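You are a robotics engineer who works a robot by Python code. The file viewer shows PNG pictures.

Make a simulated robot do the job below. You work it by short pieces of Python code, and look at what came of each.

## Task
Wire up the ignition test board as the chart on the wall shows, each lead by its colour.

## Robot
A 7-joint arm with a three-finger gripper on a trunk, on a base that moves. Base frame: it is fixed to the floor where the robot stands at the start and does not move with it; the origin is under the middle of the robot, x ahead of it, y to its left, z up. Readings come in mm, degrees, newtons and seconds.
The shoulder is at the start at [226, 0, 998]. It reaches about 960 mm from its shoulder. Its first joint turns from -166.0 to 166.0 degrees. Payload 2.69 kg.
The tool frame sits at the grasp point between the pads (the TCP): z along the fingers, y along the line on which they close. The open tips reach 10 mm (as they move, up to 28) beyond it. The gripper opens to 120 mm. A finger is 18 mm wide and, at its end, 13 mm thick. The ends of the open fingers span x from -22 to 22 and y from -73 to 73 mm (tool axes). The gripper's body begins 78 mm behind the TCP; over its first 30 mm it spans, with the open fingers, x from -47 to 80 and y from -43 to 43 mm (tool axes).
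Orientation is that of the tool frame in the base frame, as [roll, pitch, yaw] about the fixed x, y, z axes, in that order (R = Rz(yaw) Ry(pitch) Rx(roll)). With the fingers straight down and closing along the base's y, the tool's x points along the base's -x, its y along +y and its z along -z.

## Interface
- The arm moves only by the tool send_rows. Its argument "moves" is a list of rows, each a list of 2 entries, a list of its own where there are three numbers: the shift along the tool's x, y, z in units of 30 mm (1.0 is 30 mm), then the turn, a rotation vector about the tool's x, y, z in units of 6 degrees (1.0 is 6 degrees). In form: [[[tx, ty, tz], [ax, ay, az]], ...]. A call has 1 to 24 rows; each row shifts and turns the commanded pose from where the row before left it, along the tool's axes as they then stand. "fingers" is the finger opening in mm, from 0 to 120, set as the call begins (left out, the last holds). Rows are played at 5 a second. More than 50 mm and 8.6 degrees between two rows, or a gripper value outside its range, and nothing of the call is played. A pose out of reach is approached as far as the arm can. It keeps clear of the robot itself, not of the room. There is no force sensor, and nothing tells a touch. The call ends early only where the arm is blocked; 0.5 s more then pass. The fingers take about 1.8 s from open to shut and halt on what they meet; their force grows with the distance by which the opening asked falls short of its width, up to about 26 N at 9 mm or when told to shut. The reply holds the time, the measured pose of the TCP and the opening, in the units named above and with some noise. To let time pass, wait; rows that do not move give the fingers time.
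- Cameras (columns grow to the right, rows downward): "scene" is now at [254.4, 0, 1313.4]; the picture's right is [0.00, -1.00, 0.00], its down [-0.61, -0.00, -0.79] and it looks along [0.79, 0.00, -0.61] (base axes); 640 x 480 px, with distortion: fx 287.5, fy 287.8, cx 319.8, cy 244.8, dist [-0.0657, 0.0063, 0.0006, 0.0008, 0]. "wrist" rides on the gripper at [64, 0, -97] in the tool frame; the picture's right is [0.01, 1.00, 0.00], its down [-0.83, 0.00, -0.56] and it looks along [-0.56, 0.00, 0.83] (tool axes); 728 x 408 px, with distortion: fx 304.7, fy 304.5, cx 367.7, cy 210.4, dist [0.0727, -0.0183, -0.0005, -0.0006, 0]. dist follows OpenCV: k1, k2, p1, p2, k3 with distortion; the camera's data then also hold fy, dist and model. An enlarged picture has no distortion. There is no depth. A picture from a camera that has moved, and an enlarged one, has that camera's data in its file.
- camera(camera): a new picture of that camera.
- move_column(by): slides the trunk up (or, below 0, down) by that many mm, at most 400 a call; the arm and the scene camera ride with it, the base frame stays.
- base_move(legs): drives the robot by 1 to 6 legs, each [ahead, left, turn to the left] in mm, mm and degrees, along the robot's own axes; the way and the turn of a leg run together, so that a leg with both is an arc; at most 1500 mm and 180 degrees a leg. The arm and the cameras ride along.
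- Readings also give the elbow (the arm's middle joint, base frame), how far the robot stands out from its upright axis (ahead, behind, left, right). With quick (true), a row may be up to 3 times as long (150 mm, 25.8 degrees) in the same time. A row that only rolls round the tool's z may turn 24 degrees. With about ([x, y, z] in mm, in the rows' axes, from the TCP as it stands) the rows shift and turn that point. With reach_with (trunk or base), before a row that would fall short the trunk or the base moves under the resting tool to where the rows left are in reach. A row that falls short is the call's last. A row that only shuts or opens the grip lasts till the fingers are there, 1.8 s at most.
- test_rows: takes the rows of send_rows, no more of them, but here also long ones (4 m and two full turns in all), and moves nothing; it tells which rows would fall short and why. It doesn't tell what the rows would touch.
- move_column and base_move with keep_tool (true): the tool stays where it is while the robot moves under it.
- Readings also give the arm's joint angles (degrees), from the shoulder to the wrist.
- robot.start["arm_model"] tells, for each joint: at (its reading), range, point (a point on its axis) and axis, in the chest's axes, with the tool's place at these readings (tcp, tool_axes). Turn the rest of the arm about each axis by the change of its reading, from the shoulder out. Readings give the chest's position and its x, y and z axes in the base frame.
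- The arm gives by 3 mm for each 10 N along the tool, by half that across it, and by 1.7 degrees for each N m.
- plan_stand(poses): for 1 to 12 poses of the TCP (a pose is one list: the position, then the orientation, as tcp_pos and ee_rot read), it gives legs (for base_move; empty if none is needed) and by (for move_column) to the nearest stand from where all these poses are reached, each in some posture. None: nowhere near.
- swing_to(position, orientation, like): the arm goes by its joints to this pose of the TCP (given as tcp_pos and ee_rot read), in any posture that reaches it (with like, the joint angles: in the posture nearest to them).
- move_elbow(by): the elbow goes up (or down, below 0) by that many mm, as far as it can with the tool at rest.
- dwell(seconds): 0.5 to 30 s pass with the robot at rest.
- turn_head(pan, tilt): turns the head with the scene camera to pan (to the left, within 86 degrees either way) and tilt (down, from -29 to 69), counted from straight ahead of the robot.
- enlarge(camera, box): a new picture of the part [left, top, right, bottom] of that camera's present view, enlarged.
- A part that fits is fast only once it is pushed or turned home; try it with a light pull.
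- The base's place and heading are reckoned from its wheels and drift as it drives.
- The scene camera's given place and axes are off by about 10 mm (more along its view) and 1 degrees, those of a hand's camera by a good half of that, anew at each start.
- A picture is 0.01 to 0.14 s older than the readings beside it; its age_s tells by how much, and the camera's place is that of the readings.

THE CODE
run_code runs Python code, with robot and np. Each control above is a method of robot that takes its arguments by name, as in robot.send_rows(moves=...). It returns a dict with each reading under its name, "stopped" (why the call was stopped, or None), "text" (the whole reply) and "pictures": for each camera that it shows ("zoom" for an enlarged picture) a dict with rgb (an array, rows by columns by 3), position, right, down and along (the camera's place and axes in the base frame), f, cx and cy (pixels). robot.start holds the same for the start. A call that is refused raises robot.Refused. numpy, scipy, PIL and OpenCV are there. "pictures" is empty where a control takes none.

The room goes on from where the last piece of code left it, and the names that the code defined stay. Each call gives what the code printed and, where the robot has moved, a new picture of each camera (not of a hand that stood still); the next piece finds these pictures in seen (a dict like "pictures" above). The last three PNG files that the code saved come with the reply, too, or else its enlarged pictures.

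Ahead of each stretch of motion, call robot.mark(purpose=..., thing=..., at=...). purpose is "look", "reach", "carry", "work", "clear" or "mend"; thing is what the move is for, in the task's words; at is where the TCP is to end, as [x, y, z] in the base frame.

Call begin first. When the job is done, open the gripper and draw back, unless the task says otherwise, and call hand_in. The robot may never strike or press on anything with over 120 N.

Request:
begin()

```text
The code runs in /workdir/runs/start0.
t: 0.0
tcp_pos: [488.9, -90.9, 1152.2]
ee_rot: [-180.0, -0.1, 180.0]
finger_gap: 120.2
joint angles: [-52.4, 121.9, 42.9, 108.2, 39.7, 115.2, 98.0]
elbow: [422.9, 216.1, 1209.8]
trunk travel left (down, up): [-575.0, 38.0]
robot x, y, heading: [1.3, 0.6, 0.0]
stands out: [536.0, 306.0, 306.0, 306.0]
chest position: [127.0, 0.1, 998.0]
chest axes: [[1.0, 0.0, 0.0], [0.0, 1.0, 0.0], [0.0, 0.0, 1.0]]
head pan, tilt: [0.0, 37.8]
at 0 s; pictures: scene, wrist
```

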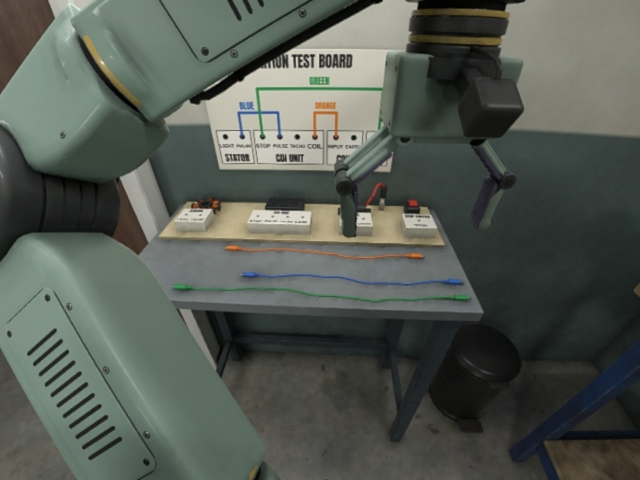

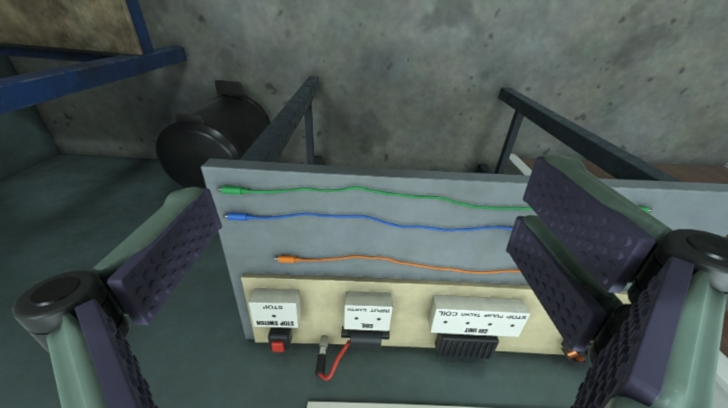

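```python
import json
print(robot.start.keys())
print(robot.start['arm_model'])
for k,v in robot.start['pictures'].items():
    print(k,{a:b for a,b in v.items() if a!='rgb'})
a=robot.enlarge(camera='scene',box=[200,40,410,180])
b=robot.enlarge(camera='scene',box=[150,180,320,310])
c=robot.enlarge(camera='scene',box=[320,180,490,310])
print({a:b for a,b in a['pictures']['zoom'].items() if a!='rgb'}, a['pictures']['zoom']['rgb'].shape)
```

```text
dict_keys(['stopped', 'text', 't', 'tcp_pos', 'ee_rot', 'finger_gap', 'joint angles', 'elbow', 'trunk travel left (down, up)', 'robot x, y, heading', 'stands out', 'chest position', 'chest axes', 'head pan, tilt', 'pictures', 'arm_model'])
{'at': [-52.4, 121.93, 42.92, 108.19, 39.7, 115.16, 98.01], 'range': [[-164.0, 164.0], [-66.0, 124.0], [-147.0, 147.0], [2.0, 147.0], [-164.0, 164.0], [-115.0, 115.0], [-172.0, 172.0]], 'point': [[100.0, 0.0, 100.0], [100.0, 0.0, 0.0], [155.9, 72.6, 57.1], [297.1, 216.6, 212.3], [332.4, 127.9, 285.9], [363.4, -91.4, 390.0], [363.4, -91.4, 320.0]], 'axis': [[0.0, 0.0, -1.0], [0.7923, -0.6101, 0.0], [0.5178, 0.6724, 0.5288], [0.7999, -0.1614, -0.578], [0.1265, -0.8961, 0.4254], [0.9902, 0.1398, 0.0001], [0.0001, -0.0002, -1.0]], 'slides': [False, False, False, False, False, False, False], 'tcp': [363.4, -91.5, 154.6], 'tool_axes': [[-1.0, -0.0004, -0.0001], [-0.0004, 1.0, -0.0002], [0.0001, -0.0002, -1.0]]}
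scene {'position': array([ 254.4,    0. , 1313.4]), 'right': array([ 1.e-04, -1.e+00,  0.e+00]), 'down': array([-6.126e-01, -1.000e-04, -7.904e-01]), 'along': array([ 7.904e-01,  1.000e-04, -6.126e-01]), 'f': 287.5, 'cx': 319.8, 'cy': 244.8, 'fy': 287.8, 'dist': array([-0.0657,  0.0063,  0.0006,  0.0008,  0.    ]), 'model': 'radial', 'age_s': 0.142}
wrist {'position': array([ 425.7,  -91.5, 1249.9]), 'right': array([-0.0078,  1.    , -0.0011]), 'down': array([0.8304, 0.0071, 0.5572]), 'along': array([ 0.5572,  0.0034, -0.8304]), 'f': 304.7, 'cx': 367.7, 'cy': 210.4, 'fy': 304.5, 'dist': array([ 0.0727, -0.0183, -0.0005, -0.0006,  0.    ]), 'model': 'radial', 'age_s': 0.127}
{'position': array([ 254.4,    0. , 1313.4]), 'right': array([ 1.e-04, -1.e+00,  0.e+00]), 'down': array([-6.126e-01, -1.000e-04, -7.904e-01]), 'along': array([ 7.904e-01,  1.000e-04, -6.126e-01]), 'f': 837.2, 'cx': 366.6, 'cy': 647.5, 'age_s': 0.142} (480, 640, 3)
at 0 s; pictures: 002_zoom.png, 003_zoom.png, 004_zoom.png
```

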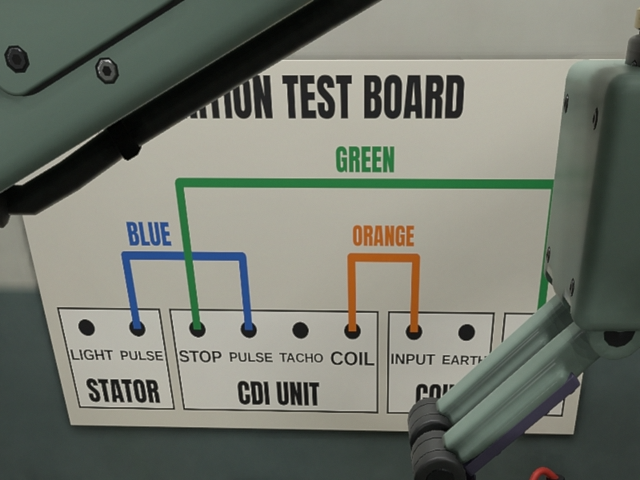

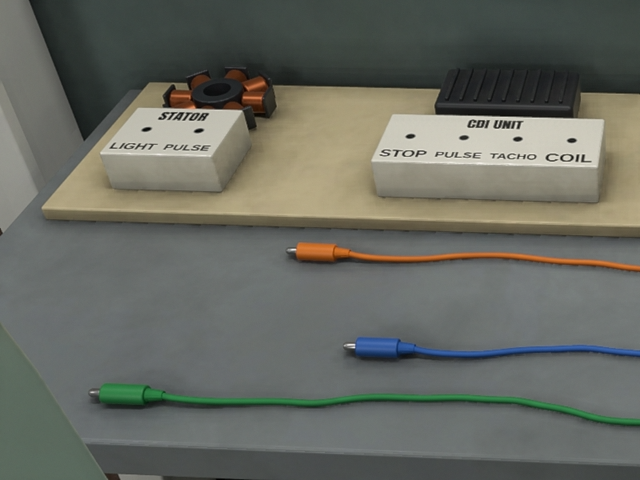

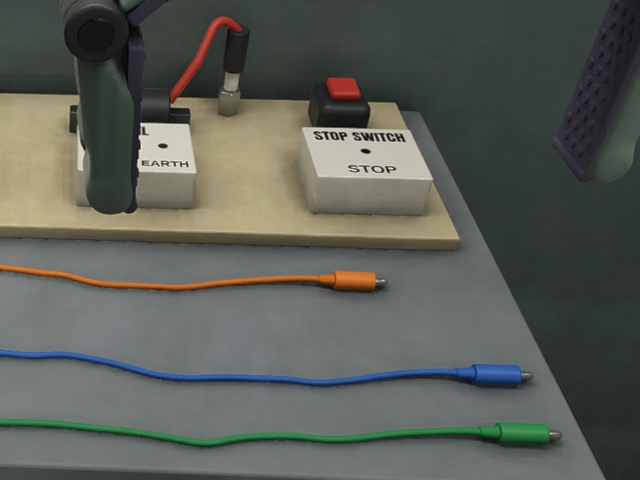

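```python
Z={}
def zoom(name,cam,box):
    r=robot.enlarge(camera=cam,box=box); Z[name]=r['pictures']['zoom']; return Z[name]
zoom('w1','wrist',[200,160,400,370])
zoom('w2','wrist',[400,220,600,370])
zoom('w3','wrist',[200,170,320,280])
for k in Z: print(k,{a:b for a,b in Z[k].items() if a!='rgb'},Z[k]['rgb'].shape)
```

```text
w1 {'position': array([ 425.7,  -91.5, 1249.9]), 'right': array([-0.0078,  1.    , -0.0011]), 'down': array([0.8304, 0.0071, 0.5572]), 'along': array([ 0.5572,  0.0034, -0.8304]), 'f': 600.8, 'cx': 493.9, 'cy': 99.0, 'age_s': 0.127} (409, 728, 3)
w2 {'position': array([ 425.7,  -91.5, 1249.9]), 'right': array([-0.0078,  1.    , -0.0011]), 'down': array([0.8304, 0.0071, 0.5572]), 'along': array([ 0.5572,  0.0034, -0.8304]), 'f': 843.7, 'cx': 8.5, 'cy': -26.0, 'age_s': 0.127} (409, 728, 3)
w3 {'position': array([ 425.7,  -91.5, 1249.9]), 'right': array([-0.0078,  1.    , -0.0011]), 'down': array([0.8304, 0.0071, 0.5572]), 'along': array([ 0.5572,  0.0034, -0.8304]), 'f': 1136.0, 'cx': 758.6, 'cy': 150.1, 'age_s': 0.127} (409, 728, 3)
at 0 s; pictures: 005_zoom.png, 006_zoom.png, 007_zoom.png
```

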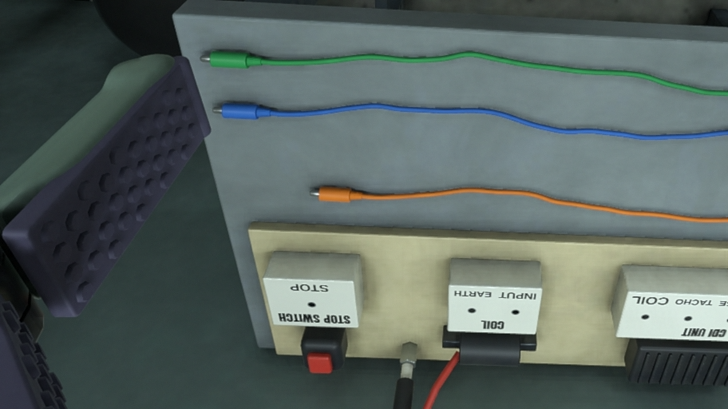

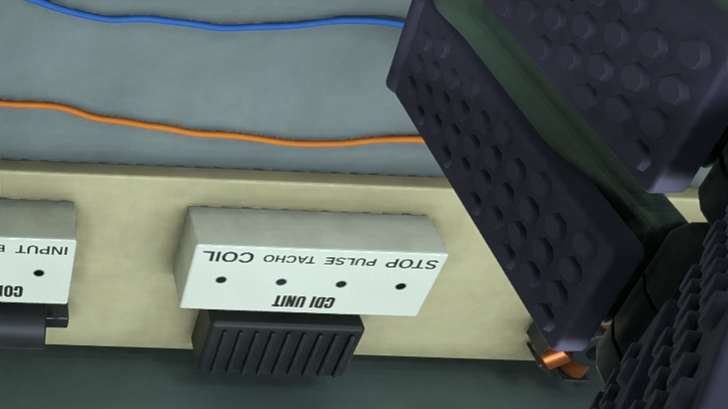

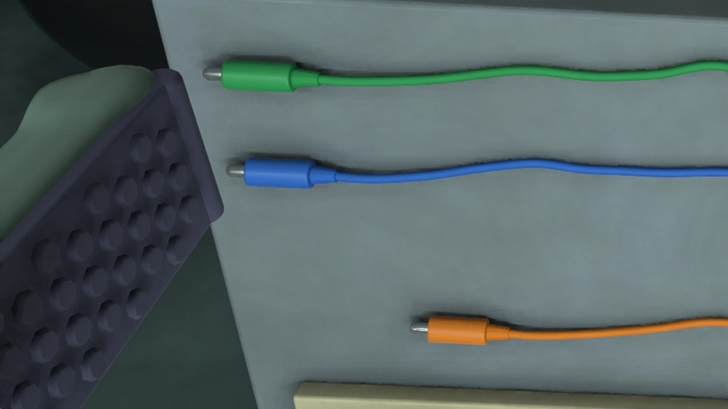

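```python
import cv2
from scipy.spatial.transform import Rotation as Rot
from PIL import Image
np.set_printoptions(precision=2,suppress=True,linewidth=160)
def ray(p,u,v):
    if 'dist' in p:
        K=np.array([[p['f'],0,p['cx']],[0,p['fy'],p['cy']],[0,0,1]])
        x,y=cv2.undistortPoints(np.array([[[u,v]]],float),K,np.array(p['dist']))[0,0]
    else:
        x,y=(u-p['cx'])/p['f'],(v-p['cy'])/p['f']
    d=p['right']*x+p['down']*y+p['along']
    return np.array(p['position'],float),d/np.linalg.norm(d)
def tri(rs):
    A=np.zeros((3,3));b=np.zeros(3)
    for o,d in rs:
        M=np.eye(3)-np.outer(d,d);A+=M;b+=M@o
    X=np.linalg.solve(A,b)
    return X,[round(float(np.linalg.norm(np.cross(X-o,d))),1) for o,d in rs]
def onz(r,z):
    o,d=r; return o+d*(z-o[2])/d[2]
Z['s1']=b['pictures']['zoom'];Z['s2']=c['pictures']['zoom'];Z['chart']=a['pictures']['zoom']
pairs={'stopsw':(('s2',365.5,151.5),('w1',311.5,304.5)),
'earth':(('s2',162.5,146),('w1',472,310.5)),
'cdi_coil':(('s1',571.5,140.5),('w2',220.5,279.5)),
'tacho':(('s1',517.5,139),('w2',281,282)),
'cdi_pulse':(('s1',463.5,137.5),('w2',341,284)),
'cdi_stop':(('s1',410.5,136),('w2',400.5,286.5)),
'gR':(('s2',523,433),('w3',258,76)),
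'bR':(('s2',497,375),('w3',279,173)),
'oR':(('s2',354,281),('w3',458,330)),
'boardFR':(('s2',459,239),('w1',249,229)),
}
for k,(p,q) in pairs.items():
    print(k,*tri([ray(Z[p[0]],*p[1:]),ray(Z[q[0]],*q[1:])]))
```

```text
stopsw [ 828.7  -235.43  942.93] [1.8, 1.8]
earth [ 852.13 -107.04  931.24] [0.4, 0.4]
cdi_coil [875.37  43.78 920.21] [0.6, 0.6]
tacho [879.01  82.44 919.13] [0.6, 0.6]
cdi_pulse [882.91 121.47 917.72] [0.8, 0.8]
cdi_stop [885.79 159.99 917.18] [0.8, 0.8]
gR [ 641.41 -282.25  879.01] [3.4, 3.4]
bR [ 684.57 -283.52  880.84] [3.5, 3.5]
oR [ 757.51 -218.81  891.66] [2.3, 2.3]
boardFR [ 784.6  -290.33  904.2 ] [3.1, 3.1]
at 0 s; pictures: none, as the robot has not moved
```

```python
S0=robot.start['pictures']['scene'];W0=robot.start['pictures']['wrist']
zoom('leg','scene',[360,290,500,450])
zoom('chartR','scene',[340,90,420,180])
zoom('wleg','wrist',[190,60,340,190])
for z in [800,850,880,900,920]:
    print(z)
    for k,(p,q) in pairs.items():
        print('  ',k,onz(ray(Z[p[0]],*p[1:]),z),onz(ray(Z[q[0]],*q[1:]),z))
```

```text
800
   stopsw [1047.33 -327.45  800.  ] [1019.21 -300.99  800.  ]
   earth [1056.55 -143.96  800.  ] [1028.55 -113.17  800.  ]
   cdi_coil [1066.62   57.52  800.  ] [1037.99   92.52  800.  ]
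   tacho [1069.21  107.76  800.  ] [1040.89  144.42  800.  ]
   cdi_pulse [1071.81  158.22  800.  ] [1043.13  196.01  800.  ]
   cdi_stop [1074.42  207.96  800.  ] [1046.06  247.55  800.  ]
   gR [ 710.69 -337.64  800.  ] [ 688.74 -318.84  800.  ]
   bR [ 763.52 -340.51  800.  ] [ 742.91 -321.55  800.  ]
   oR [ 864.56 -268.35  800.  ] [ 844.61 -249.23  800.  ]
   boardFR [ 917.37 -367.47  800.  ] [ 895.05 -346.89  800.  ]
850
   stopsw [ 970.1  -295.56  850.  ] [ 953.25 -277.71  850.  ]
   earth [ 978.43 -129.94  850.  ] [ 961.55 -110.76  850.  ]
   cdi_coil [987.52  51.92 850.  ] [969.94  72.07 850.  ]
   tacho [989.85  97.27 850.  ] [972.52 118.2  850.  ]
   cdi_pulse [992.2  142.81 850.  ] [974.51 164.05 850.  ]
   cdi_stop [994.56 187.71 850.  ] [977.11 209.87 850.  ]
   gR [ 666.26 -304.76  850.  ] [ 659.51 -293.57  850.  ]
   bR [ 713.94 -307.35  850.  ] [ 707.65 -295.99  850.  ]
   oR [ 805.14 -242.22  850.  ] [ 798.05 -231.7   850.  ]
   boardFR [ 852.81 -331.68  850.  ] [ 842.89 -318.51  850.  ]
880
   stopsw [ 923.77 -276.43  880.  ] [ 913.67 -263.74  880.  ]
   earth [ 931.55 -121.53  880.  ] [ 921.35 -109.32  880.  ]
   cdi_coil [940.06  48.56 880.  ] [929.12  59.8  880.  ]
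   tacho [942.24  90.97 880.  ] [931.5  102.47 880.  ]
   cdi_pulse [944.44 133.57 880.  ] [933.34 144.88 880.  ]
   cdi_stop [946.64 175.56 880.  ] [935.75 187.26 880.  ]
   gR [ 639.59 -285.03  880.  ] [ 641.97 -278.41  880.  ]
   bR [ 684.19 -287.45  880.  ] [ 686.5  -280.65  880.  ]
   oR [ 769.48 -226.54  880.  ] [ 770.12 -221.18  880.  ]
   boardFR [ 814.07 -310.21  880.  ] [ 811.59 -301.48  880.  ]
900
   stopsw [ 892.88 -263.67  900.  ] [ 887.29 -254.43  900.  ]
   earth [ 900.31 -115.92  900.  ] [ 894.55 -108.36  900.  ]
   cdi_coil [908.42  46.32 900.  ] [901.9   51.62 900.  ]
   tacho [910.5   86.77 900.  ] [904.15  91.98 900.  ]
   cdi_pulse [912.59 127.4  900.  ] [905.89 132.1  900.  ]
   cdi_stop [914.7  167.45 900.  ] [908.17 172.19 900.  ]
   gR [ 621.82 -271.87  900.  ] [ 630.27 -268.31  900.  ]
   bR [ 664.36 -274.19  900.  ] [ 672.4  -270.42  900.  ]
   oR [ 745.71 -216.08  900.  ] [ 751.5  -214.17  900.  ]
   boardFR [ 788.24 -295.9   900.  ] [ 790.73 -290.12  900.  ]
920
   stopsw [ 861.99 -250.92  920.  ] [ 860.9  -245.11  920.  ]
   earth [ 869.06 -110.31  920.  ] [ 867.75 -107.39  920.  ]
   cdi_coil [876.77  44.08 920.  ] [874.68  43.44 920.  ]
   tacho [878.76  82.58 920.  ] [876.8  81.5 920. ]
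   cdi_pulse [880.75 121.24 920.  ] [878.44 119.32 920.  ]
   cdi_stop [882.75 159.35 920.  ] [880.59 157.12 920.  ]
   gR [ 604.04 -258.72  920.  ] [ 618.58 -258.2   920.  ]
   bR [ 644.52 -260.92  920.  ] [ 658.3  -260.19  920.  ]
   oR [ 721.94 -205.63  920.  ] [ 732.88 -207.16  920.  ]
   boardFR [ 762.41 -281.58  920.  ] [ 769.87 -278.77  920.  ]
at 0 s; pictures: 008_zoom.png, 009_zoom.png, 010_zoom.png
```

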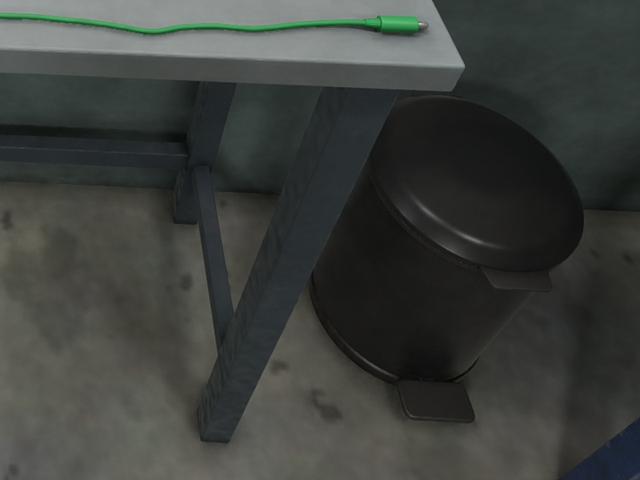

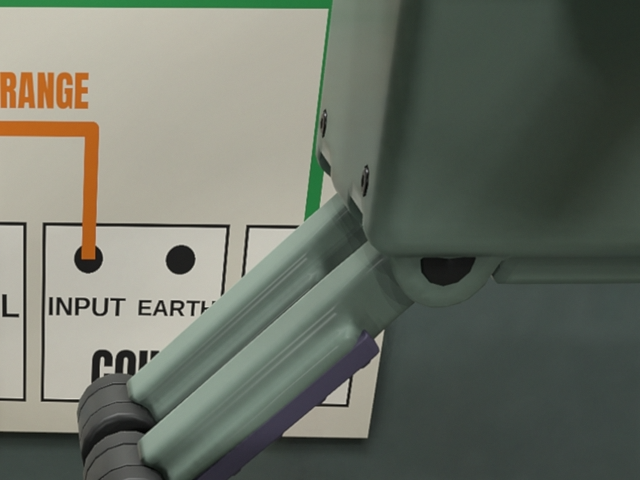

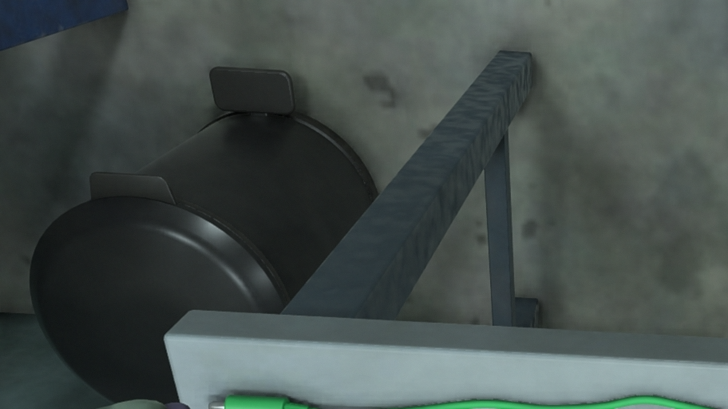

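```python
for n,(k,u,v) in {'oL':('s1',317,252),'bL':('s1',378,348),'gL':('s1',123,395),'oR':('s2',354,281),'bR':('s2',497,375),'gR':('s2',523,433)}.items():
    print(n,onz(ray(Z[k],u,v),875))
for n,(k,u,v) in {'statP':('s1',199,130.5),'statL':('s1',147,129)}.items():
    print(n,onz(ray(Z[k],u,v),918))
print('board front',onz(ray(Z['s1'],42,208),885),onz(ray(Z['s2'],459,239),885))
print('leg foot',onz(ray(Z['leg'],229,442),0),onz(ray(Z['leg'],201,441),0))
for z in (800,820,840,860): print('leg top',z,onz(ray(Z['leg'],400,92),z),onz(ray(Z['leg'],322,88),z))
AM=robot.start['arm_model']
q0=np.array(AM['at']);PT=np.array(AM['point']);AX=np.array(AM['axis']);AX/=np.linalg.norm(AX,axis=1)[:,None]
RG=np.array(AM['range'])
def fk(q,chest=np.array([127,0,998.])):
    R=np.eye(3);t=np.zeros(3);pts=[];axs=[]
    for i in range(7):
        pts.append(R@PT[i]+t+chest);axs.append(R@AX[i])
        Ri=Rot.from_rotvec(AX[i]*np.radians(q[i]-q0[i])).as_matrix()
        t=R@(PT[i]-Ri@PT[i])+t;R=R@Ri
    return R@np.array(AM['tcp'])+t+chest,R@np.array(AM['tool_axes']).T,np.array(pts),np.array(axs)
def Rof(e): return Rot.from_euler('xyz',e,degrees=True).as_matrix()
def eof(R): return Rot.from_matrix(R).as_euler('xyz',degrees=True)
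def Rz(a): return Rot.from_euler('z',a,degrees=True).as_matrix()
def Ry(a): return Rot.from_euler('y',a,degrees=True).as_matrix()
def frame(x,z):
    z=np.array(z,float);z/=np.linalg.norm(z);x=np.array(x,float);x-=z*(x@z);x/=np.linalg.norm(x)
    return np.column_stack([x,np.cross(z,x),z])
def rows_from(p,R,poses):
    rows=[]
    for p2,R2 in poses:
        rows.append([(R.T@(np.array(p2)-p)/30).tolist(),(np.degrees(Rot.from_matrix(R.T@R2).as_rotvec())/6).tolist()])
        p,R=np.array(p2,float),R2
    return rows
P0=np.array(robot.start['tcp_pos']);R0=Rof(robot.start['ee_rot'])
RL=frame([0,-1,0],[0,0,-1]);RR=frame([0,1,0],[0,0,-1]);RI=frame([0,0,1],[1,0,0])
seq=[([790,260,960],RL),([790,260,897],RL),([790,260,960],RL),([855,44,990],RI),([855,44,942],RI),([780,44,960],RI),([775,-228,960],RR),([775,-228,897],RR),([775,-228,960],RR),([850,-72,990],RI),([850,-72,942],RI),([780,-72,960],RI),([690,-290,960],RR),([690,-290,897],RR)]
r=robot.test_rows(moves=rows_from(P0,R0,seq));print(r['text'])
```

```text
oL [806.21 216.03 875.  ]
bL [712.04 155.98 875.  ]
gL [672.81 296.27 875.  ]
oR [ 775.42 -229.15  875.  ]
bR [ 689.15 -290.77  875.  ]
gR [ 644.04 -288.32  875.  ]
statP [893.39 314.47 918.  ]
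statL [895.44 352.86 918.  ]
board front [843.46 417.04 885.  ] [ 807.61 -306.63  885.  ]
leg foot [ 652.82 -323.57    0.  ] [ 654.01 -284.68    0.  ]
leg top 800 [ 641.04 -311.54  800.  ] [ 644.79 -252.38  800.  ]
leg top 820 [ 625.98 -299.41  820.  ] [ 629.59 -242.55  820.  ]
leg top 840 [ 610.92 -287.27  840.  ] [ 614.38 -232.71  840.  ]
leg top 860 [ 595.86 -275.13  860.  ] [ 599.17 -222.88  860.  ]
would fall short: row 4, 5, 6, 7, 10, 11, 12 (row 4: joint 5 at its end (1 is at the shoulder); short by 13.0 mm and 6.0 degrees; another posture of the arm reaches the last pose; with reach_with the robot looks for a place from which the rows are in reach)
at 0 s; pictures: scene, wrist
```

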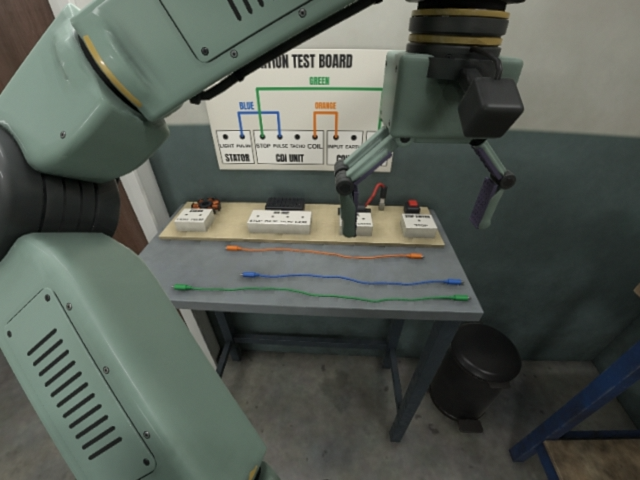

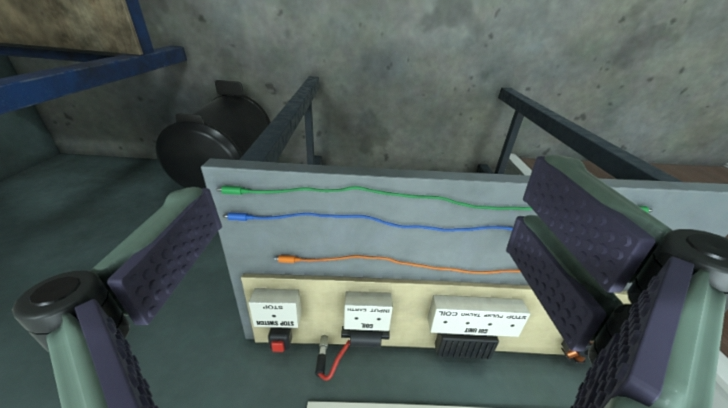

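```python
from scipy.optimize import least_squares
def swivel(pts):
    S,E,W=pts[1],pts[3],pts[5]
    n=(W-S)/np.linalg.norm(W-S);up=np.array([0,0,1.])-n*n[2];up/=np.linalg.norm(up);lf=np.cross(up,n)
    e=E-S;return np.degrees(np.arctan2(e@lf,e@up))
def ik(p,R,sw,qi,chest=np.array([127,0,998.])):
    def f(q):
        P,Q,pts,_=fk(q,chest)
        return np.r_[(P-p)/5,np.degrees(Rot.from_matrix(Q@R.T).as_rotvec()),(swivel(pts)-sw)*0.3]
    s=least_squares(f,qi);return s.x,s.cost
print(swivel(fk(q0)[2]),fk(q0)[2])
def track(p,R,q,p2,R2,sw1,sw2,n=8,chest=np.array([127,0,998.])):
    rv=Rot.from_matrix(R2@R.T).as_rotvec()
    for s in np.linspace(0,1,n+1)[1:]:
        q,c=ik(np.array(p)*(1-s)+np.array(p2)*s,Rot.from_rotvec(rv*s).as_matrix()@R,sw1*(1-s)+sw2*s,q,chest)
    return q,c
key=[([806,216,897],RL),([855,44,942],RI),([775,-228,897],RR),([850,-72,942],RI),([690,-290,897],RR),([860,121,942],RI),([712,156,897],RL),([870,314,942],RI),([672,296,897],RL),([865,160,942],RI),([644,-288,897],RR),([843,-252,942],RI)]
for sw in (45,70,90):
    print('sw',sw);p,R,q,s0=P0,R0,q0,swivel(fk(q0)[2])
    for p2,R2 in key:
        q,c=track(p,R,q,p2,R2,s0,sw,5);s0=sw;p,R=p2,R2
        print('  ',p2,q.round(0),round(c,2),fk(q)[2][3].round(0))
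```

```text
83.69474497511986 [[ 227.     0.  1098. ]
 [ 227.     0.   998. ]
 [ 282.9   72.6 1055.1]
 [ 424.1  216.6 1210.3]
 [ 459.4  127.9 1283.9]
 [ 490.4  -91.4 1388. ]
 [ 490.4  -91.4 1318. ]]
sw 45
   [806, 216, 897] [-50. 125. 123.  69.  45.  77.  86.] 0.0 [ 448.  215. 1187.]
   [855, 44, 942] [-55. 124. 123. 124.  11. -64.  40.] 0.0 [ 429.  237. 1181.]
   [775, -228, 897] [ -11.  127.  120.   77. -135.  -75.   40.] 0.0 [ 526.   25. 1200.]
   [850, -72, 942] [-38. 124. 123. 124.  -2. -75.  45.] 0.0 [ 489.  168. 1181.]
   [690, -290, 897] [  -9.  131.  115.   89. -134.  -72.   26.] 0.0 [ 511.   12. 1221.]
   [860, 121, 942] [-64. 123. 124. 120.  21. -55.  35.] 0.0 [ 392.  268. 1177.]
   [712, 156, 897] [-65. 133. 111.  98.  47.  70.  73.] 0.0 [ 373.  231. 1235.]
   [870, 314, 942] [ -75.  118.  127.  100. -126.   38.  187.] 0.0 [ 337.  310. 1148.]
   [672, 296, 897] [-76. 131. 114.  92.  46.  71.  91.] 0.0 [ 324.  264. 1226.]
   [865, 160, 942] [-67. 122. 124. 117.  26. -51.  31.] 0.0 [ 377.  279. 1172.]
   [644, -288, 897] [ -13.  133.  110.   98. -133.  -70.   21.] 0.0 [ 498.   27. 1236.]
   [843, -252, 942] [-10. 121. 125. 112. -19. -86.  49.] 0.0 [ 546.   25. 1166.]
sw 70
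   [806, 216, 897] [-55. 111. 100.  69.  67.  89.  78.] 0.0 [ 447.  258. 1124.]
   [855, 44, 942] [ -65.  104.  107.  124.  191.   59. -115.] 0.0 [ 406.  305. 1072.]
   [775, -228, 897] [ -16.  112.   98.   77.   67.   88. -148.] 0.0 [ 558.   61. 1130.]
   [850, -72, 942] [ -48.  104.  107.  124.  184.   75. -112.] 0.0 [ 487.  240. 1072.]
   [690, -290, 897] [ -14.  114.   94.   89.   66.   86. -163.] 0.0 [ 556.   46. 1141.]
   [860, 121, 942] [ -74.  103.  107.  120.  197.   48. -119.] 0.0 [ 358.  329. 1070.]
   [712, 156, 897] [-69. 115.  92.  98.  66.  85.  63.] 0.0 [ 378.  293. 1147.]
   [870, 314, 942] [-85. 101. 108. 100.  49. -23.  31.] 0.0 [ 293.  351. 1056.]
   [672, 296, 897] [-81. 114.  93.  92.  66.  86.  81.] 0.0 [ 311.  321. 1143.]
   [865, 160, 942] [-77. 103. 107. 117.  21. -42.  58.] 0.0 [ 340.  336. 1068.]
   [644, -288, 897] [ -17.  115.   91.   98. -114.  -85.   10.] 0.0 [ 551.   61. 1148.]
   [843, -252, 942] [-19. 102. 107. 112.  -5. -90.  70.] 0.0 [ 572.   86. 1065.]
sw 90
   [806, 216, 897] [-56. 100.  83.  69.  83. 100.  75.] 0.0 [ 455.  273. 1065.]
   [855, 44, 942] [-69.  86.  97. 124. 190.  56. -95.] 0.0 [390. 322. 970.]
   [775, -228, 897] [ -16.  100.   82.   77.   82.  100. -152.] 0.0 [ 576.   66. 1065.]
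   [850, -72, 942] [-52.  86.  97. 124. 188.  73. -94.] 0.0 [476. 261. 970.]
   [690, -290, 897] [ -13.  100.   80.   89.   80.  100. -167.] 0.0 [ 579.   48. 1065.]
   [860, 121, 942] [-77.  86.  97. 120. 191.  44. -96.] 0.0 [340. 342. 970.]
   [712, 156, 897] [-68. 100.  79.  98.  79. 100.  58.] 0.0 [ 394.  314. 1065.]
   [870, 314, 942] [ -88.   86.   95.  100.  202.   13. -108.] 0.0 [277. 357. 970.]
   [672, 296, 897] [ -80.  100.   80.   92.  260. -100. -103.] 0.0 [ 320.  343. 1065.]
   [865, 160, 942] [ -80.   86.   96.  117.  371.  -37. -276.] 0.0 [322. 348. 970.]
   [644, -288, 897] [ -15.  100.   79.   98.  259. -100. -355.] 0.0 [ 577.   61. 1065.]
   [843, -252, 942] [ -23.   86.   96.  112.  366.  -90. -274.] 0.0 [571. 107. 970.]
at 0 s; pictures: none, as the robot has not moved
```

```python
zoom('fl','wrist',[130,170,250,270])
zoom('fr','wrist',[480,140,620,280])
def projp(p,X):
    d=np.array(X,float)-p['position'];c=np.array([d@p['right'],d@p['down'],d@p['along']])
    x,y=c[0]/c[2],c[1]/c[2]
    if 'dist' in p:
        k1,k2,p1,p2,k3=p['dist'];r2=x*x+y*y;g=1+k1*r2+k2*r2*r2
        x,y=x*g+2*p1*x*y+p2*(r2+2*x*x),y*g+p1*(r2+2*y*y)+2*p2*x*y
        return np.array([p['f']*x+p['cx'],p['fy']*y+p['cy']])
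    return np.array([p['f']*x+p['cx'],p['f']*y+p['cy']])
for t in [(9,-60,10),(-9,-60,10)]: print(t,projp(Z['fl'],P0+R0@np.array(t)))
for t in [(22,60,10),(4,60,10),(-4,60,10),(-22,60,10)]: print(t,projp(Z['fr'],P0+R0@np.array(t)))
rs=[robot.camera(camera='wrist') for i in range(8)]
print(rs[0].keys())
for r in rs: print(r['t'],r['tcp_pos'],r['ee_rot'],r['finger_gap'],r['pictures']['wrist']['position'],r['pictures']['wrist']['along'],r['joint angles'])
```

```text
(9, -60, 10) [448.26   2.07]
(-9, -60, 10) [495.83 160.03]
(22, 60, 10) [323.68   2.58]
(4, 60, 10) [283.06 128.76]
(-4, 60, 10) [267.06 178.43]
(-22, 60, 10) [234.89 278.35]
dict_keys(['stopped', 'text', 'taken', 'pictures'])
Traceback (most recent call last):
  File "code7", line 15, in <module>
    for r in rs: print(r['t'],r['tcp_pos'],r['ee_rot'],r['finger_gap'],r['pictures']['wrist']['position'],r['pictures']['wrist']['along'],r['joint angles'])
                       ~^^^^^
KeyError: 't'
at 0 s; pictures: 013_zoom.png, 014_zoom.png
```

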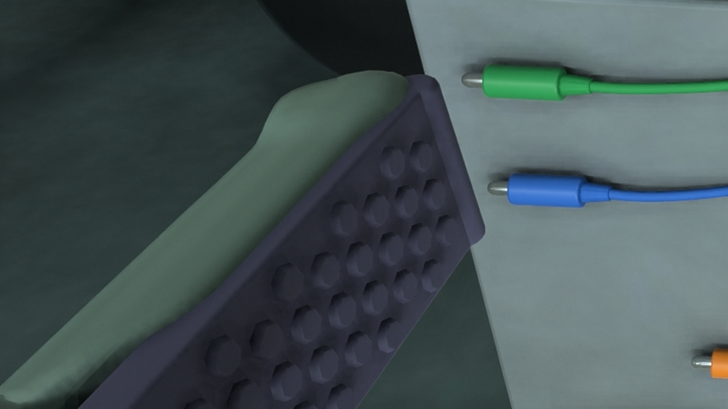

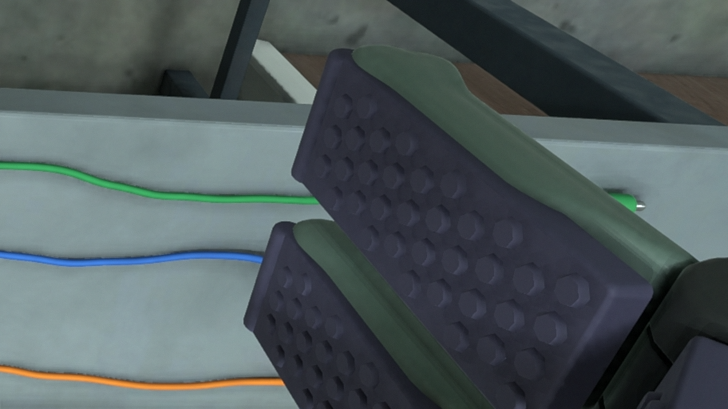

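```python
for r in rs[:4]: print(r['text'],r['taken'],r['pictures']['wrist']['position'],r['pictures']['wrist']['along']*100)
for i in range(4):
    r=robot.test_rows(moves=[[[0,0,0],[0,0,0]]]);print({k:v for k,v in r.items() if k!='pictures'})
print(robot.start['text'])
print([m for m in dir(robot) if not m.startswith('_')])
```

```text
taken  [ 425.7  -91.5 1249.9] [ 55.72   0.34 -83.04]
taken  [ 425.7  -91.5 1249.9] [ 55.72   0.34 -83.04]
taken  [ 425.7  -91.5 1249.9] [ 55.72   0.34 -83.04]
taken  [ 425.7  -91.5 1249.9] [ 55.72   0.34 -83.04]
{'stopped': None, 'text': 'every row is in reach', 'every row is in reach': ''}
{'stopped': None, 'text': 'every row is in reach', 'every row is in reach': ''}
{'stopped': None, 'text': 'every row is in reach', 'every row is in reach': ''}
{'stopped': None, 'text': 'every row is in reach', 'every row is in reach': ''}
t: 0.0
tcp_pos: [488.9, -90.9, 1152.2]
ee_rot: [-180.0, -0.1, 180.0]
finger_gap: 120.2
joint angles: [-52.4, 121.9, 42.9, 108.2, 39.7, 115.2, 98.0]
elbow: [422.9, 216.1, 1209.8]
trunk travel left (down, up): [-575.0, 38.0]
robot x, y, heading: [1.3, 0.6, 0.0]
stands out: [536.0, 306.0, 306.0, 306.0]
chest position: [127.0, 0.1, 998.0]
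chest axes: [[1.0, 0.0, 0.0], [0.0, 1.0, 0.0], [0.0, 0.0, 1.0]]
head pan, tilt: [0.0, 37.8]
['Refused', 'start']
at 0 s; pictures: scene, wrist
```

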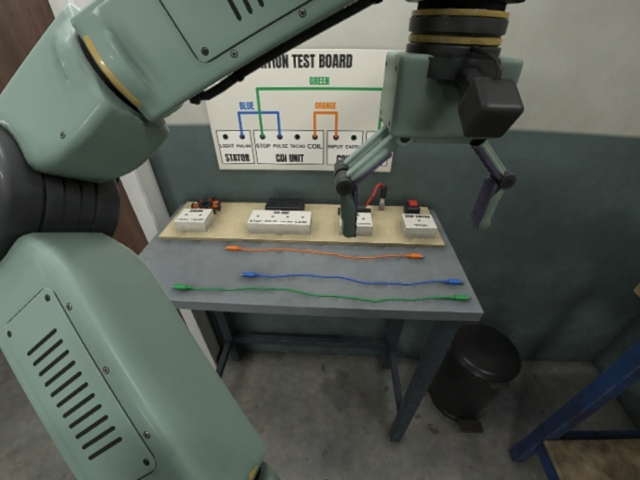

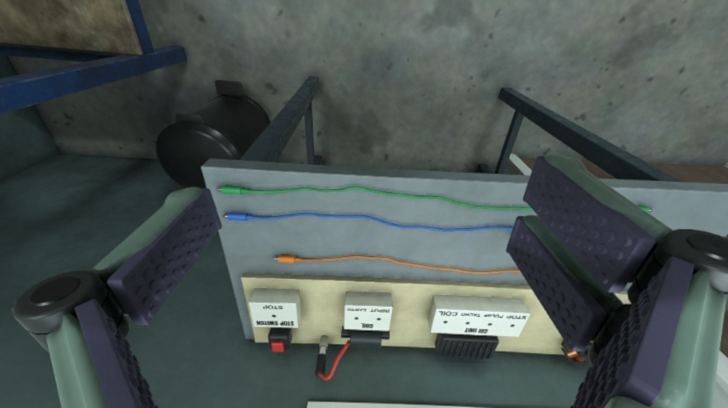

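```python
from scipy.spatial.transform import Slerp
from scipy.interpolate import CubicSpline
Rstart=np.array(AM['tool_axes']).T
U,_,Vt=np.linalg.svd(Rstart);Rstart=U@Vt
def camR(p):
    M=np.column_stack([p['right'],p['down'],p['along']]);U,_,Vt=np.linalg.svd(M);return U@Vt
Rtc=Rstart.T@camR(W0); ttc=np.array([64.2,0,-97.3])
def toolpose(p):
    R=camR(p)@Rtc.T; return np.array(p['position'])-R@ttc,R
def here():
    return toolpose(robot.camera(camera='wrist')['pictures']['wrist'])
CMD=list(toolpose(W0))
def bez(C,s):
    C=[np.array(c,float) for c in C]
    while len(C)>1: C=[a*(1-s)+b*s for a,b in zip(C[:-1],C[1:])]
    return C[0]
def plan(p2,R2,via=(),vmax=42,wmax=8.0,rspan=(0,1),start=None,nmin=2):
    p,R=start or CMD
    rv=Rot.from_matrix(R2@R.T).as_rotvec()
    ss=np.linspace(0,1,201);Ps=np.array([bez([p,*via,p2],s) for s in ss])
    fr=np.clip((ss-rspan[0])/(rspan[1]-rspan[0]),0,1)
    c=np.r_[0,np.cumsum(np.maximum(np.linalg.norm(np.diff(Ps,axis=0),axis=1)/vmax,np.diff(fr)*np.degrees(np.linalg.norm(rv))/wmax)+1e-9)]
    n=max(nmin,int(np.ceil(c[-1]+1.6)))
    w=np.ones(n)
    if n>=4: w[0]=w[-1]=0.4;w[1]=w[-2]=0.8
    t=np.cumsum(w)/w.sum()*c[-1]
    out=[]
    for ti in t:
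        s=np.interp(ti,c,ss);f=np.clip((s-rspan[0])/(rspan[1]-rspan[0]),0,1)
        out.append((bez([p,*via,p2],s),Rot.from_rotvec(rv*f).as_matrix()@R))
    return out
LOG=[]
def report(r):
    w=r['pictures'].get('wrist') or robot.camera(camera='wrist')['pictures']['wrist']
    p,R=toolpose(w)
    print('t',r['t'],'stop',r['stopped'],'tcp',p,'read',r['tcp_pos'],'cmd-err',p-CMD[0],'rot-err',np.degrees(Rot.from_matrix(R@CMD[1].T).as_rotvec()),'gap',r['finger_gap'],'q',r['joint angles'],'elbow',r['elbow'],'chest z',r['chest position'][2])
    LOG.append((r,p,R));return p,R
def play(poses,fingers=None,test=True):
    rows=rows_from(CMD[0],CMD[1],poses)
    if test:
        t=robot.test_rows(moves=rows[:24])['text']
        if 'every row' not in t: print('TEST',t);return None
    for i in range(0,len(rows),24):
        kw={} if fingers is None else {'fingers':fingers}
        r=robot.send_rows(moves=rows[i:i+24],**kw)
        CMD[:]=poses[min(i+24,len(rows))-1]
        if r['stopped']: print(r['text']);break
    report(r);return r
a_=onz(ray(Z['s1'],287,251),875);b_=onz(ray(Z['s1'],350,254),875);print(a_,b_)
d=(a_-b_)/np.linalg.norm(a_-b_);print(d)
Rg=frame(-d,[0,0,-1])
tgt=np.array([805,205,985.])
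robot.mark(purpose='reach',thing='orange lead, left plug',at=[805,205,897])
ps=plan(tgt,Rg,via=[[760,170,1110]]);print(len(ps))
r=play(ps,fingers=28)
```

```text
[807.3  236.79 875.  ] [804.02 193.04 875.  ]
[0.07 1.   0.  ]
15
t 3.5 stop None tcp [804.21 204.26 983.45] read [803.2, 203.6, 984.0] cmd-err [-0.79 -0.74 -1.55] rot-err [-0.14 -0.16 -0.21] gap 27.5 q [-53.0, 109.9, 84.2, 62.9, 74.5, 103.7, 81.5] elbow [458.9, 251.5, 1123.6] chest z 998.5
at 4 s; pictures: scene, wrist
```

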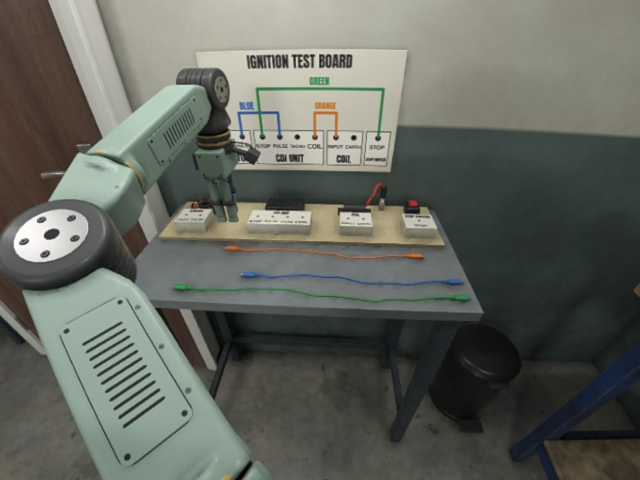

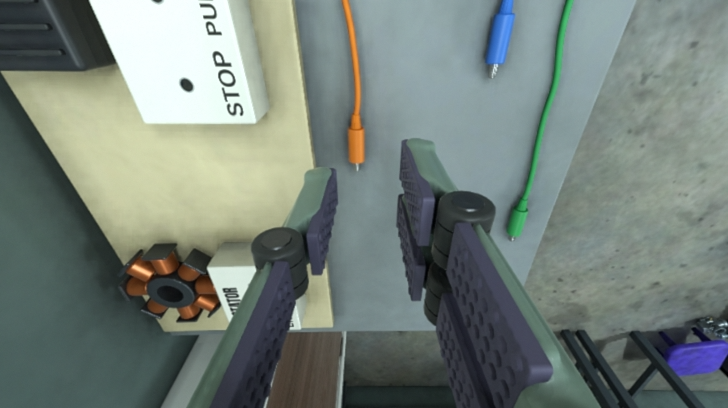

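```python
W1=seen['wrist'];S1=seen['scene']
zoom('chart2','scene',[270,90,420,180])
zoom('h1','wrist',[297,105,417,190])
zoom('h1b','wrist',[130,0,330,130])
zoom('h1c','wrist',[420,10,600,260])
zoom('h1f','wrist',[280,130,460,310])
def save(names):
    for n in names: Image.fromarray(np.asarray(Z[n]['rgb']).astype(np.uint8)).save(n+'.png')
save(['h1','h1b','h1c'])
```

```text
at 4 s; pictures: h1.png, h1b.png, h1c.png
```

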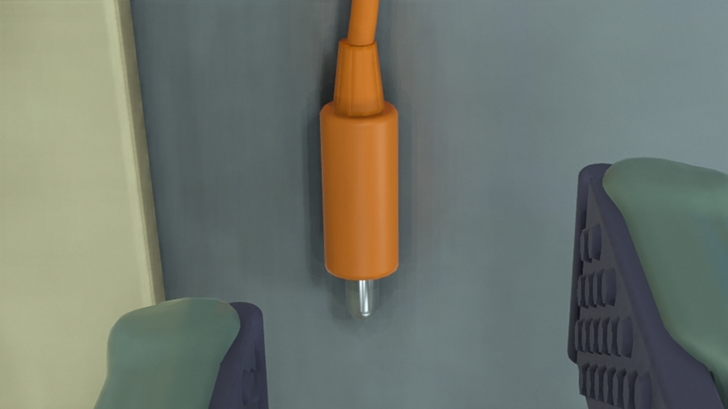

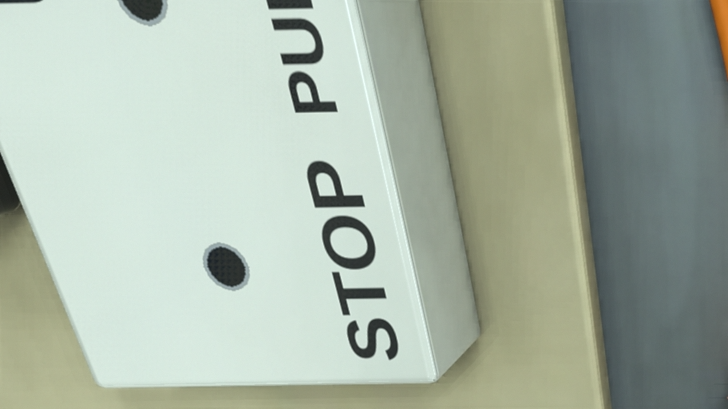

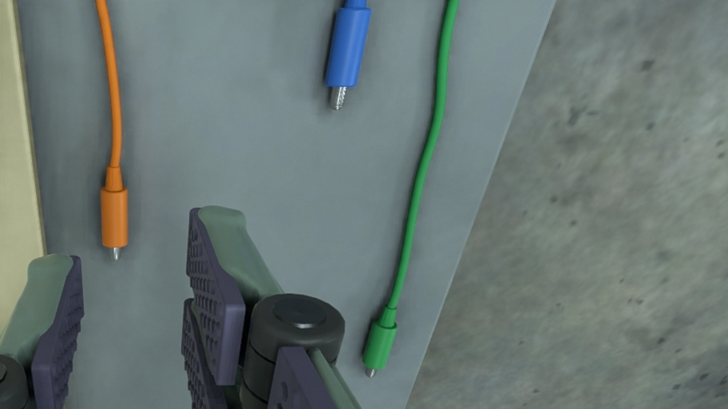

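```python
zoom('s3','scene',[330,195,440,250])
save(['chart2','h1f','s3'])
```

```text
at 4 s; pictures: chart2.png, h1f.png, s3.png
```

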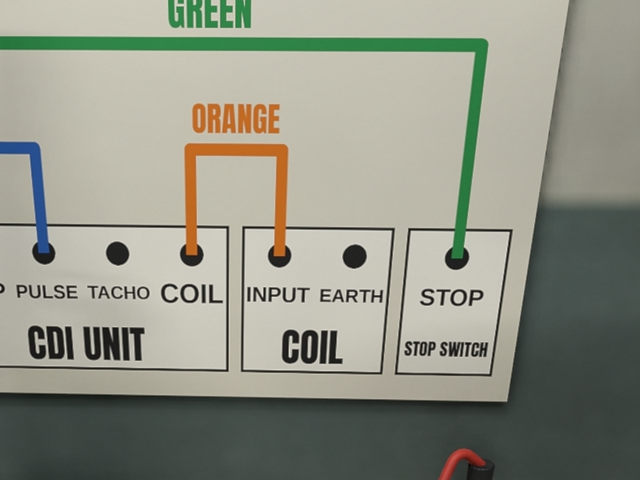

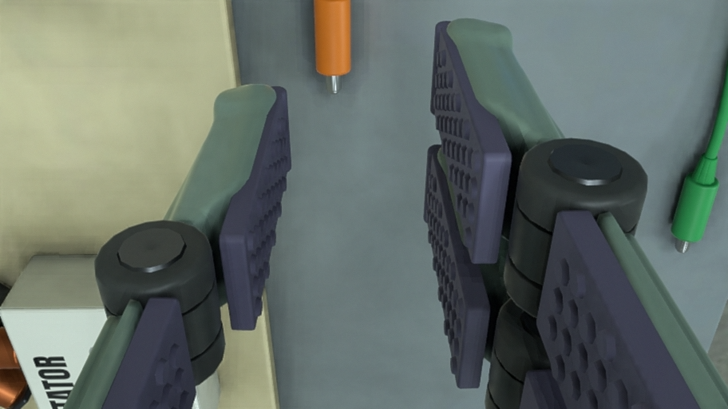

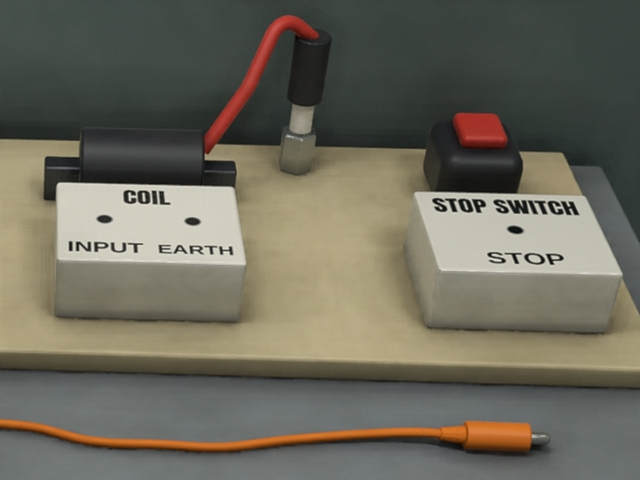

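```python
OBS=[]  # (landmark, zoom name, u, v, sigma_px)
def ob(l,*a,s=1.5):
    for i in range(0,len(a),3): OBS.append((l,a[i],a[i+1],a[i+2],s))
for k,(p,q) in pairs.items(): ob(k,*p,*q,s=1.0 if k[1]!='R' and k!='boardFR' else 2.5)
ob('cdi_stop','h1b',226.5,266.5,s=1)
ob('cdi_pulse','h1b',143,0,s=3)
ob('cdiFL','s1',372,160,'w2',448,254,'h1b',437,382,s=2)
ob('cdiBL','s1',392,115,'w2',416,316,'h1b',99,387,s=2)
ob('oLtip','s1',287,251,'h1',360,315,s=2)
ob('oL','s1',317,252,'h1',360,190,s=2)
ob('bLtip','s1',344,347,'h1c',336,109,s=2)
ob('gLtip','s1',89,393,'h1c',370,376,'fr',647,206,s=2)
ob('input','s3',104.5,219,'w1',515.5,312,s=1);ob('earth','s3',192.5,221.5,s=1);ob('stopsw','s3',515.5,229.5,s=1)
FING=[('fl',(9,-60,'z120'),437,76),('fl',(-9,-60,'z120'),486,238),('fr',(22,60,'z120'),332,48),('fr',(4,60,'z120'),291,177),('fr',(-4,60,'z120'),274,223),('fr',(-22,60,'z120'),244,325),
('h1f',(9,-13.9,'z28'),287,87),('h1f',(22,13.9,'z28'),436,21),('h1f',(4,13.9,'z28'),431,113),('h1f',(-4,13.9,'z28'),428,146),('h1f',(-22,13.9,'z28'),424,221)]
def is_scene(p): return p['rgb'].shape[1]==640
CAL={'w':np.zeros(6),'s':np.zeros(6)}
def corr(p,cal=None):
    cal=cal or CAL;c=cal['s' if is_scene(p) else 'w'];R=camR(p)
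    R2=R@Rot.from_rotvec(np.radians(c[3:])).as_matrix()
    q=dict(p);q['position']=np.array(p['position'])+R@c[:3];q['right'],q['down'],q['along']=R2.T;return q
LM={}
def BA(fw=1.0,verbose=True,extra=None):
    names=[n for n in dict.fromkeys(o[0] for o in OBS) if sum(o[0]==n for o in OBS)>=2]
    obs=[o for o in OBS if o[0] in names]
    X0=[LM[n] if n in LM else tri([ray(corr(Z[o[1]]),o[2],o[3]) for o in obs if o[0]==n])[0] for n in names]
    zs=list(dict.fromkeys([o[1] for o in obs]+[f[0] for f in FING]))
    TP={z:toolpose(Z[z]) for z in zs if not is_scene(Z[z])}
    def f(x,det=False):
        cal={'w':x[:6],'s':x[6:12]};zt={'z120':x[12],'z28':x[13]};X=dict(zip(names,x[14:].reshape(-1,3)))
        C={z:corr(Z[z],cal) for z in zs}
        r=[(projp(C[z],X[l])-[u,v])/s for l,z,u,v,s in obs]
        for z,t,u,v in FING:
            p,R=TP[z];r.append((projp(C[z],p+R@np.array([t[0],t[1],zt[t[2]]]))-[u,v])/5*fw)
        if det: return r
        pr=[x[:3]/[4,4,5],x[3:6]/0.45,x[6:9]/[6,6,10],x[9:12]/0.8,[(x[12]-10)/1.5*1,(x[13]-27)/3]]
        so=[X[n][2] for n in ('stopsw','earth','input','cdi_coil','tacho','cdi_pulse','cdi_stop','cdiFL','cdiBL','statP') if n in X]
        pr.append((np.array(so)-np.mean(so))/0.4)
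        so=[X[n][2] for n in ('oL','oLtip','bLtip','gLtip','oR','bR','gR') if n in X]
        pr.append((np.array(so)-np.mean(so))/0.6)
        if extra: pr.append(extra(X))
        return np.concatenate(r+pr)
    s=least_squares(f,np.r_[CAL['w'],CAL['s'],10,27,np.ravel(X0)],loss='soft_l1')
    x=s.x;CAL['w']=x[:6];CAL['s']=x[6:12];LM.update(zip(names,x[14:].reshape(-1,3)))
    sd=np.sqrt(np.diag(np.linalg.inv(s.jac.T@s.jac)))
    print('cost',round(s.cost,1),'w',x[:6],'+-',sd[:6],'s',x[6:12],'zt',x[12:14],sd[12:14])
    if verbose:
        for i,n in enumerate(names): print(' ',n,LM[n],sd[14+3*i:17+3*i])
    for o,r in zip(obs+FING,f(x,True)):
        if np.abs(r).max()>2: print('  big',o,r)
BA(fw=0.0);BA()
```

```text
cost 2.7 w [-2.09 -0.04 -2.17  0.33 -0.04 -0.07] +- [3.56 2.93 4.13 0.27 0.27 0.34] s [-1.73  3.05  0.87 -0.24 -0.18 -0.07] zt [10. 27.] [1.5 3. ]
  stopsw [ 885.63 -257.29  898.04] [5.15 4.7  5.63]
  earth [ 892.27 -110.81  898.04] [4.57 3.78 5.63]
  cdi_coil [899.71  49.93 898.02] [4.3  3.04 5.63]
  tacho [901.76  90.21 898.03] [4.31 2.9  5.63]
  cdi_pulse [903.14 130.46 898.07] [4.23 2.73 5.61]
  cdi_stop [905.25 170.06 898.13] [4.24 2.71 5.63]
  gR [ 651.95 -292.31  858.24] [3.91 4.21 5.09]
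  bR [ 698.76 -294.57  858.22] [4.18 4.34 5.09]
  oR [ 786.82 -231.15  858.22] [4.47 4.19 5.09]
  boardFR [ 820.4  -310.63  868.04] [19.27 11.33 16.88]
  cdiFL [873.23 193.11 898.01] [3.89 2.6  5.62]
  cdiBL [938.14 189.71 898.  ] [4.65 2.95 5.64]
  oLtip [818.98 247.56 858.18] [3.18 2.25 5.09]
  oL [816.99 225.68 858.23] [3.17 2.18 5.1 ]
  bLtip [721.85 185.64 858.23] [2.46 1.73 5.06]
  gLtip [681.81 329.51 858.22] [2.16 1.95 5.04]
  input [894.31 -70.62 898.05] [4.47 3.57 5.63]
cost 5.7 w [ 0.06 -4.35  1.85  0.48 -0.27  0.31] +- [0.39 0.95 1.32 0.19 0.12 0.2 ] s [-2.64  7.12  4.44 -0.4   0.    0.22] zt [ 9.24 27.13] [1.49 1.67]
  stopsw [ 879.85 -257.72  892.67] [3.11 1.75 2.78]
  earth [ 887.65 -112.13  892.68] [2.49 1.12 2.78]
  cdi_coil [896.38  47.83 892.66] [2.01 0.92 2.78]
  tacho [898.75  87.93 892.67] [1.93 0.9  2.78]
  cdi_pulse [900.51 128.   892.7 ] [1.46 0.73 2.73]
  cdi_stop [902.87 167.47 892.76] [1.44 0.6  2.78]
  gR [ 647.13 -291.07  853.43] [2.35 1.86 2.29]
  bR [ 693.63 -293.58  853.41] [2.61 1.88 2.29]
  oR [ 781.56 -231.02  853.41] [2.96 1.61 2.29]
  boardFR [ 814.7  -310.44  862.8 ] [18.92 10.64 16.43]
  cdiFL [871.12 190.69 892.65] [1.09 0.75 2.77]
  cdiBL [935.77 186.79 892.63] [1.91 0.82 2.79]
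  oLtip [817.38 245.07 853.35] [0.53 0.9  2.27]
  oL [815.23 223.33 853.41] [0.52 0.77 2.27]
  bLtip [720.25 184.22 853.43] [0.91 0.75 2.23]
  gLtip [681.58 327.93 853.41] [0.82 1.08 2.21]
  input [890.01 -72.15 892.68] [2.36 1.03 2.78]
at 4 s; pictures: none, as the robot has not moved
```

```python
c1=corr(Z['h1']);zp=853.5
for n,(u,v) in {'relief end':(358,42),'rear':(359,113),'front':(361.5,266),'tip':(360,317),'L':(322,190),'R':(398,190),'pinL':(345,295),'pinR':(375,295),'cabL':(349,20),'cabR':(377,20)}.items():
    print(n,onz(ray(c1,u,v),zp))
print('board edge',onz(ray(c1,122,100),zp+6),onz(ray(c1,152,300),zp+6),'foot',onz(ray(c1,141,100),zp-6),onz(ray(c1,164,300),zp-6))
cb=corr(Z['h1b']);print('hole',[onz(ray(cb,u,v),893) for u,v in [(208,266),(245,267),(226,247),(227,286)]])
```

```text
relief end [813.23 200.13 853.5 ]
rear [814.15 210.91 853.5 ]
front [816.26 236.24 853.5 ]
tip [817.41 245.36 853.5 ]
L [821.23 222.82 853.5 ]
R [809.22 223.74 853.5 ]
pinL [819.49 241.18 853.5 ]
pinR [814.55 241.56 853.5 ]
cabL [814.24 196.8  853.5 ]
cabR [810.09 197.12 853.5 ]
board edge [848.77 204.28 859.5 ] [850.04 236.92 859.5 ] foot [848.55 208.17 847.5 ] [850.84 242.54 847.5 ]
hole [array([905.98, 167.07, 893.  ]), array([899.46, 167.75, 893.  ]), array([901.53, 164.23, 893.  ]), array([903.94, 170.65, 893.  ])]
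at 4 s; pictures: none, as the robot has not moved
```

```python
z=zoom('wr','scene',[140,55,300,235]);cz=corr(z)
r=LOG[-1][0];q=np.array(r['joint angles']);P,Q,pts,axs=fk(q,np.array(r['chest position']))
print(P,LOG[-1][1],pts[5],axs[5],axs[4])
im=np.ascontiguousarray(z['rgb']).astype(np.uint8).copy()
def pt(im,c,X,col=(255,0,0),r=2): cv2.circle(im,tuple(int(round(v)) for v in projp(c,X)),r,col,-1)
for s in range(-70,71,10): pt(im,cz,pts[5]+axs[5]*s)
for s in range(-70,71,10): pt(im,cz,pts[5]+np.array([0,0,s]),(255,255,0))
for zz in (-200,-160,-120,-78):
    for s in (-60,-50,-40,40,50,60,80,100): pt(im,cz,LOG[-1][1]+LOG[-1][2]@np.array([s,0,zz]),(0,255,255),1)
Image.fromarray(im).resize((1280,960)).save('o.png')
```

```text
[804.65 204.44 984.38] [804.21 204.26 983.45] [ 803.94  204.57 1219.78] [0.22 0.98 0.  ] [ 0.95 -0.22  0.24]
at 4 s; pictures: o.png
```

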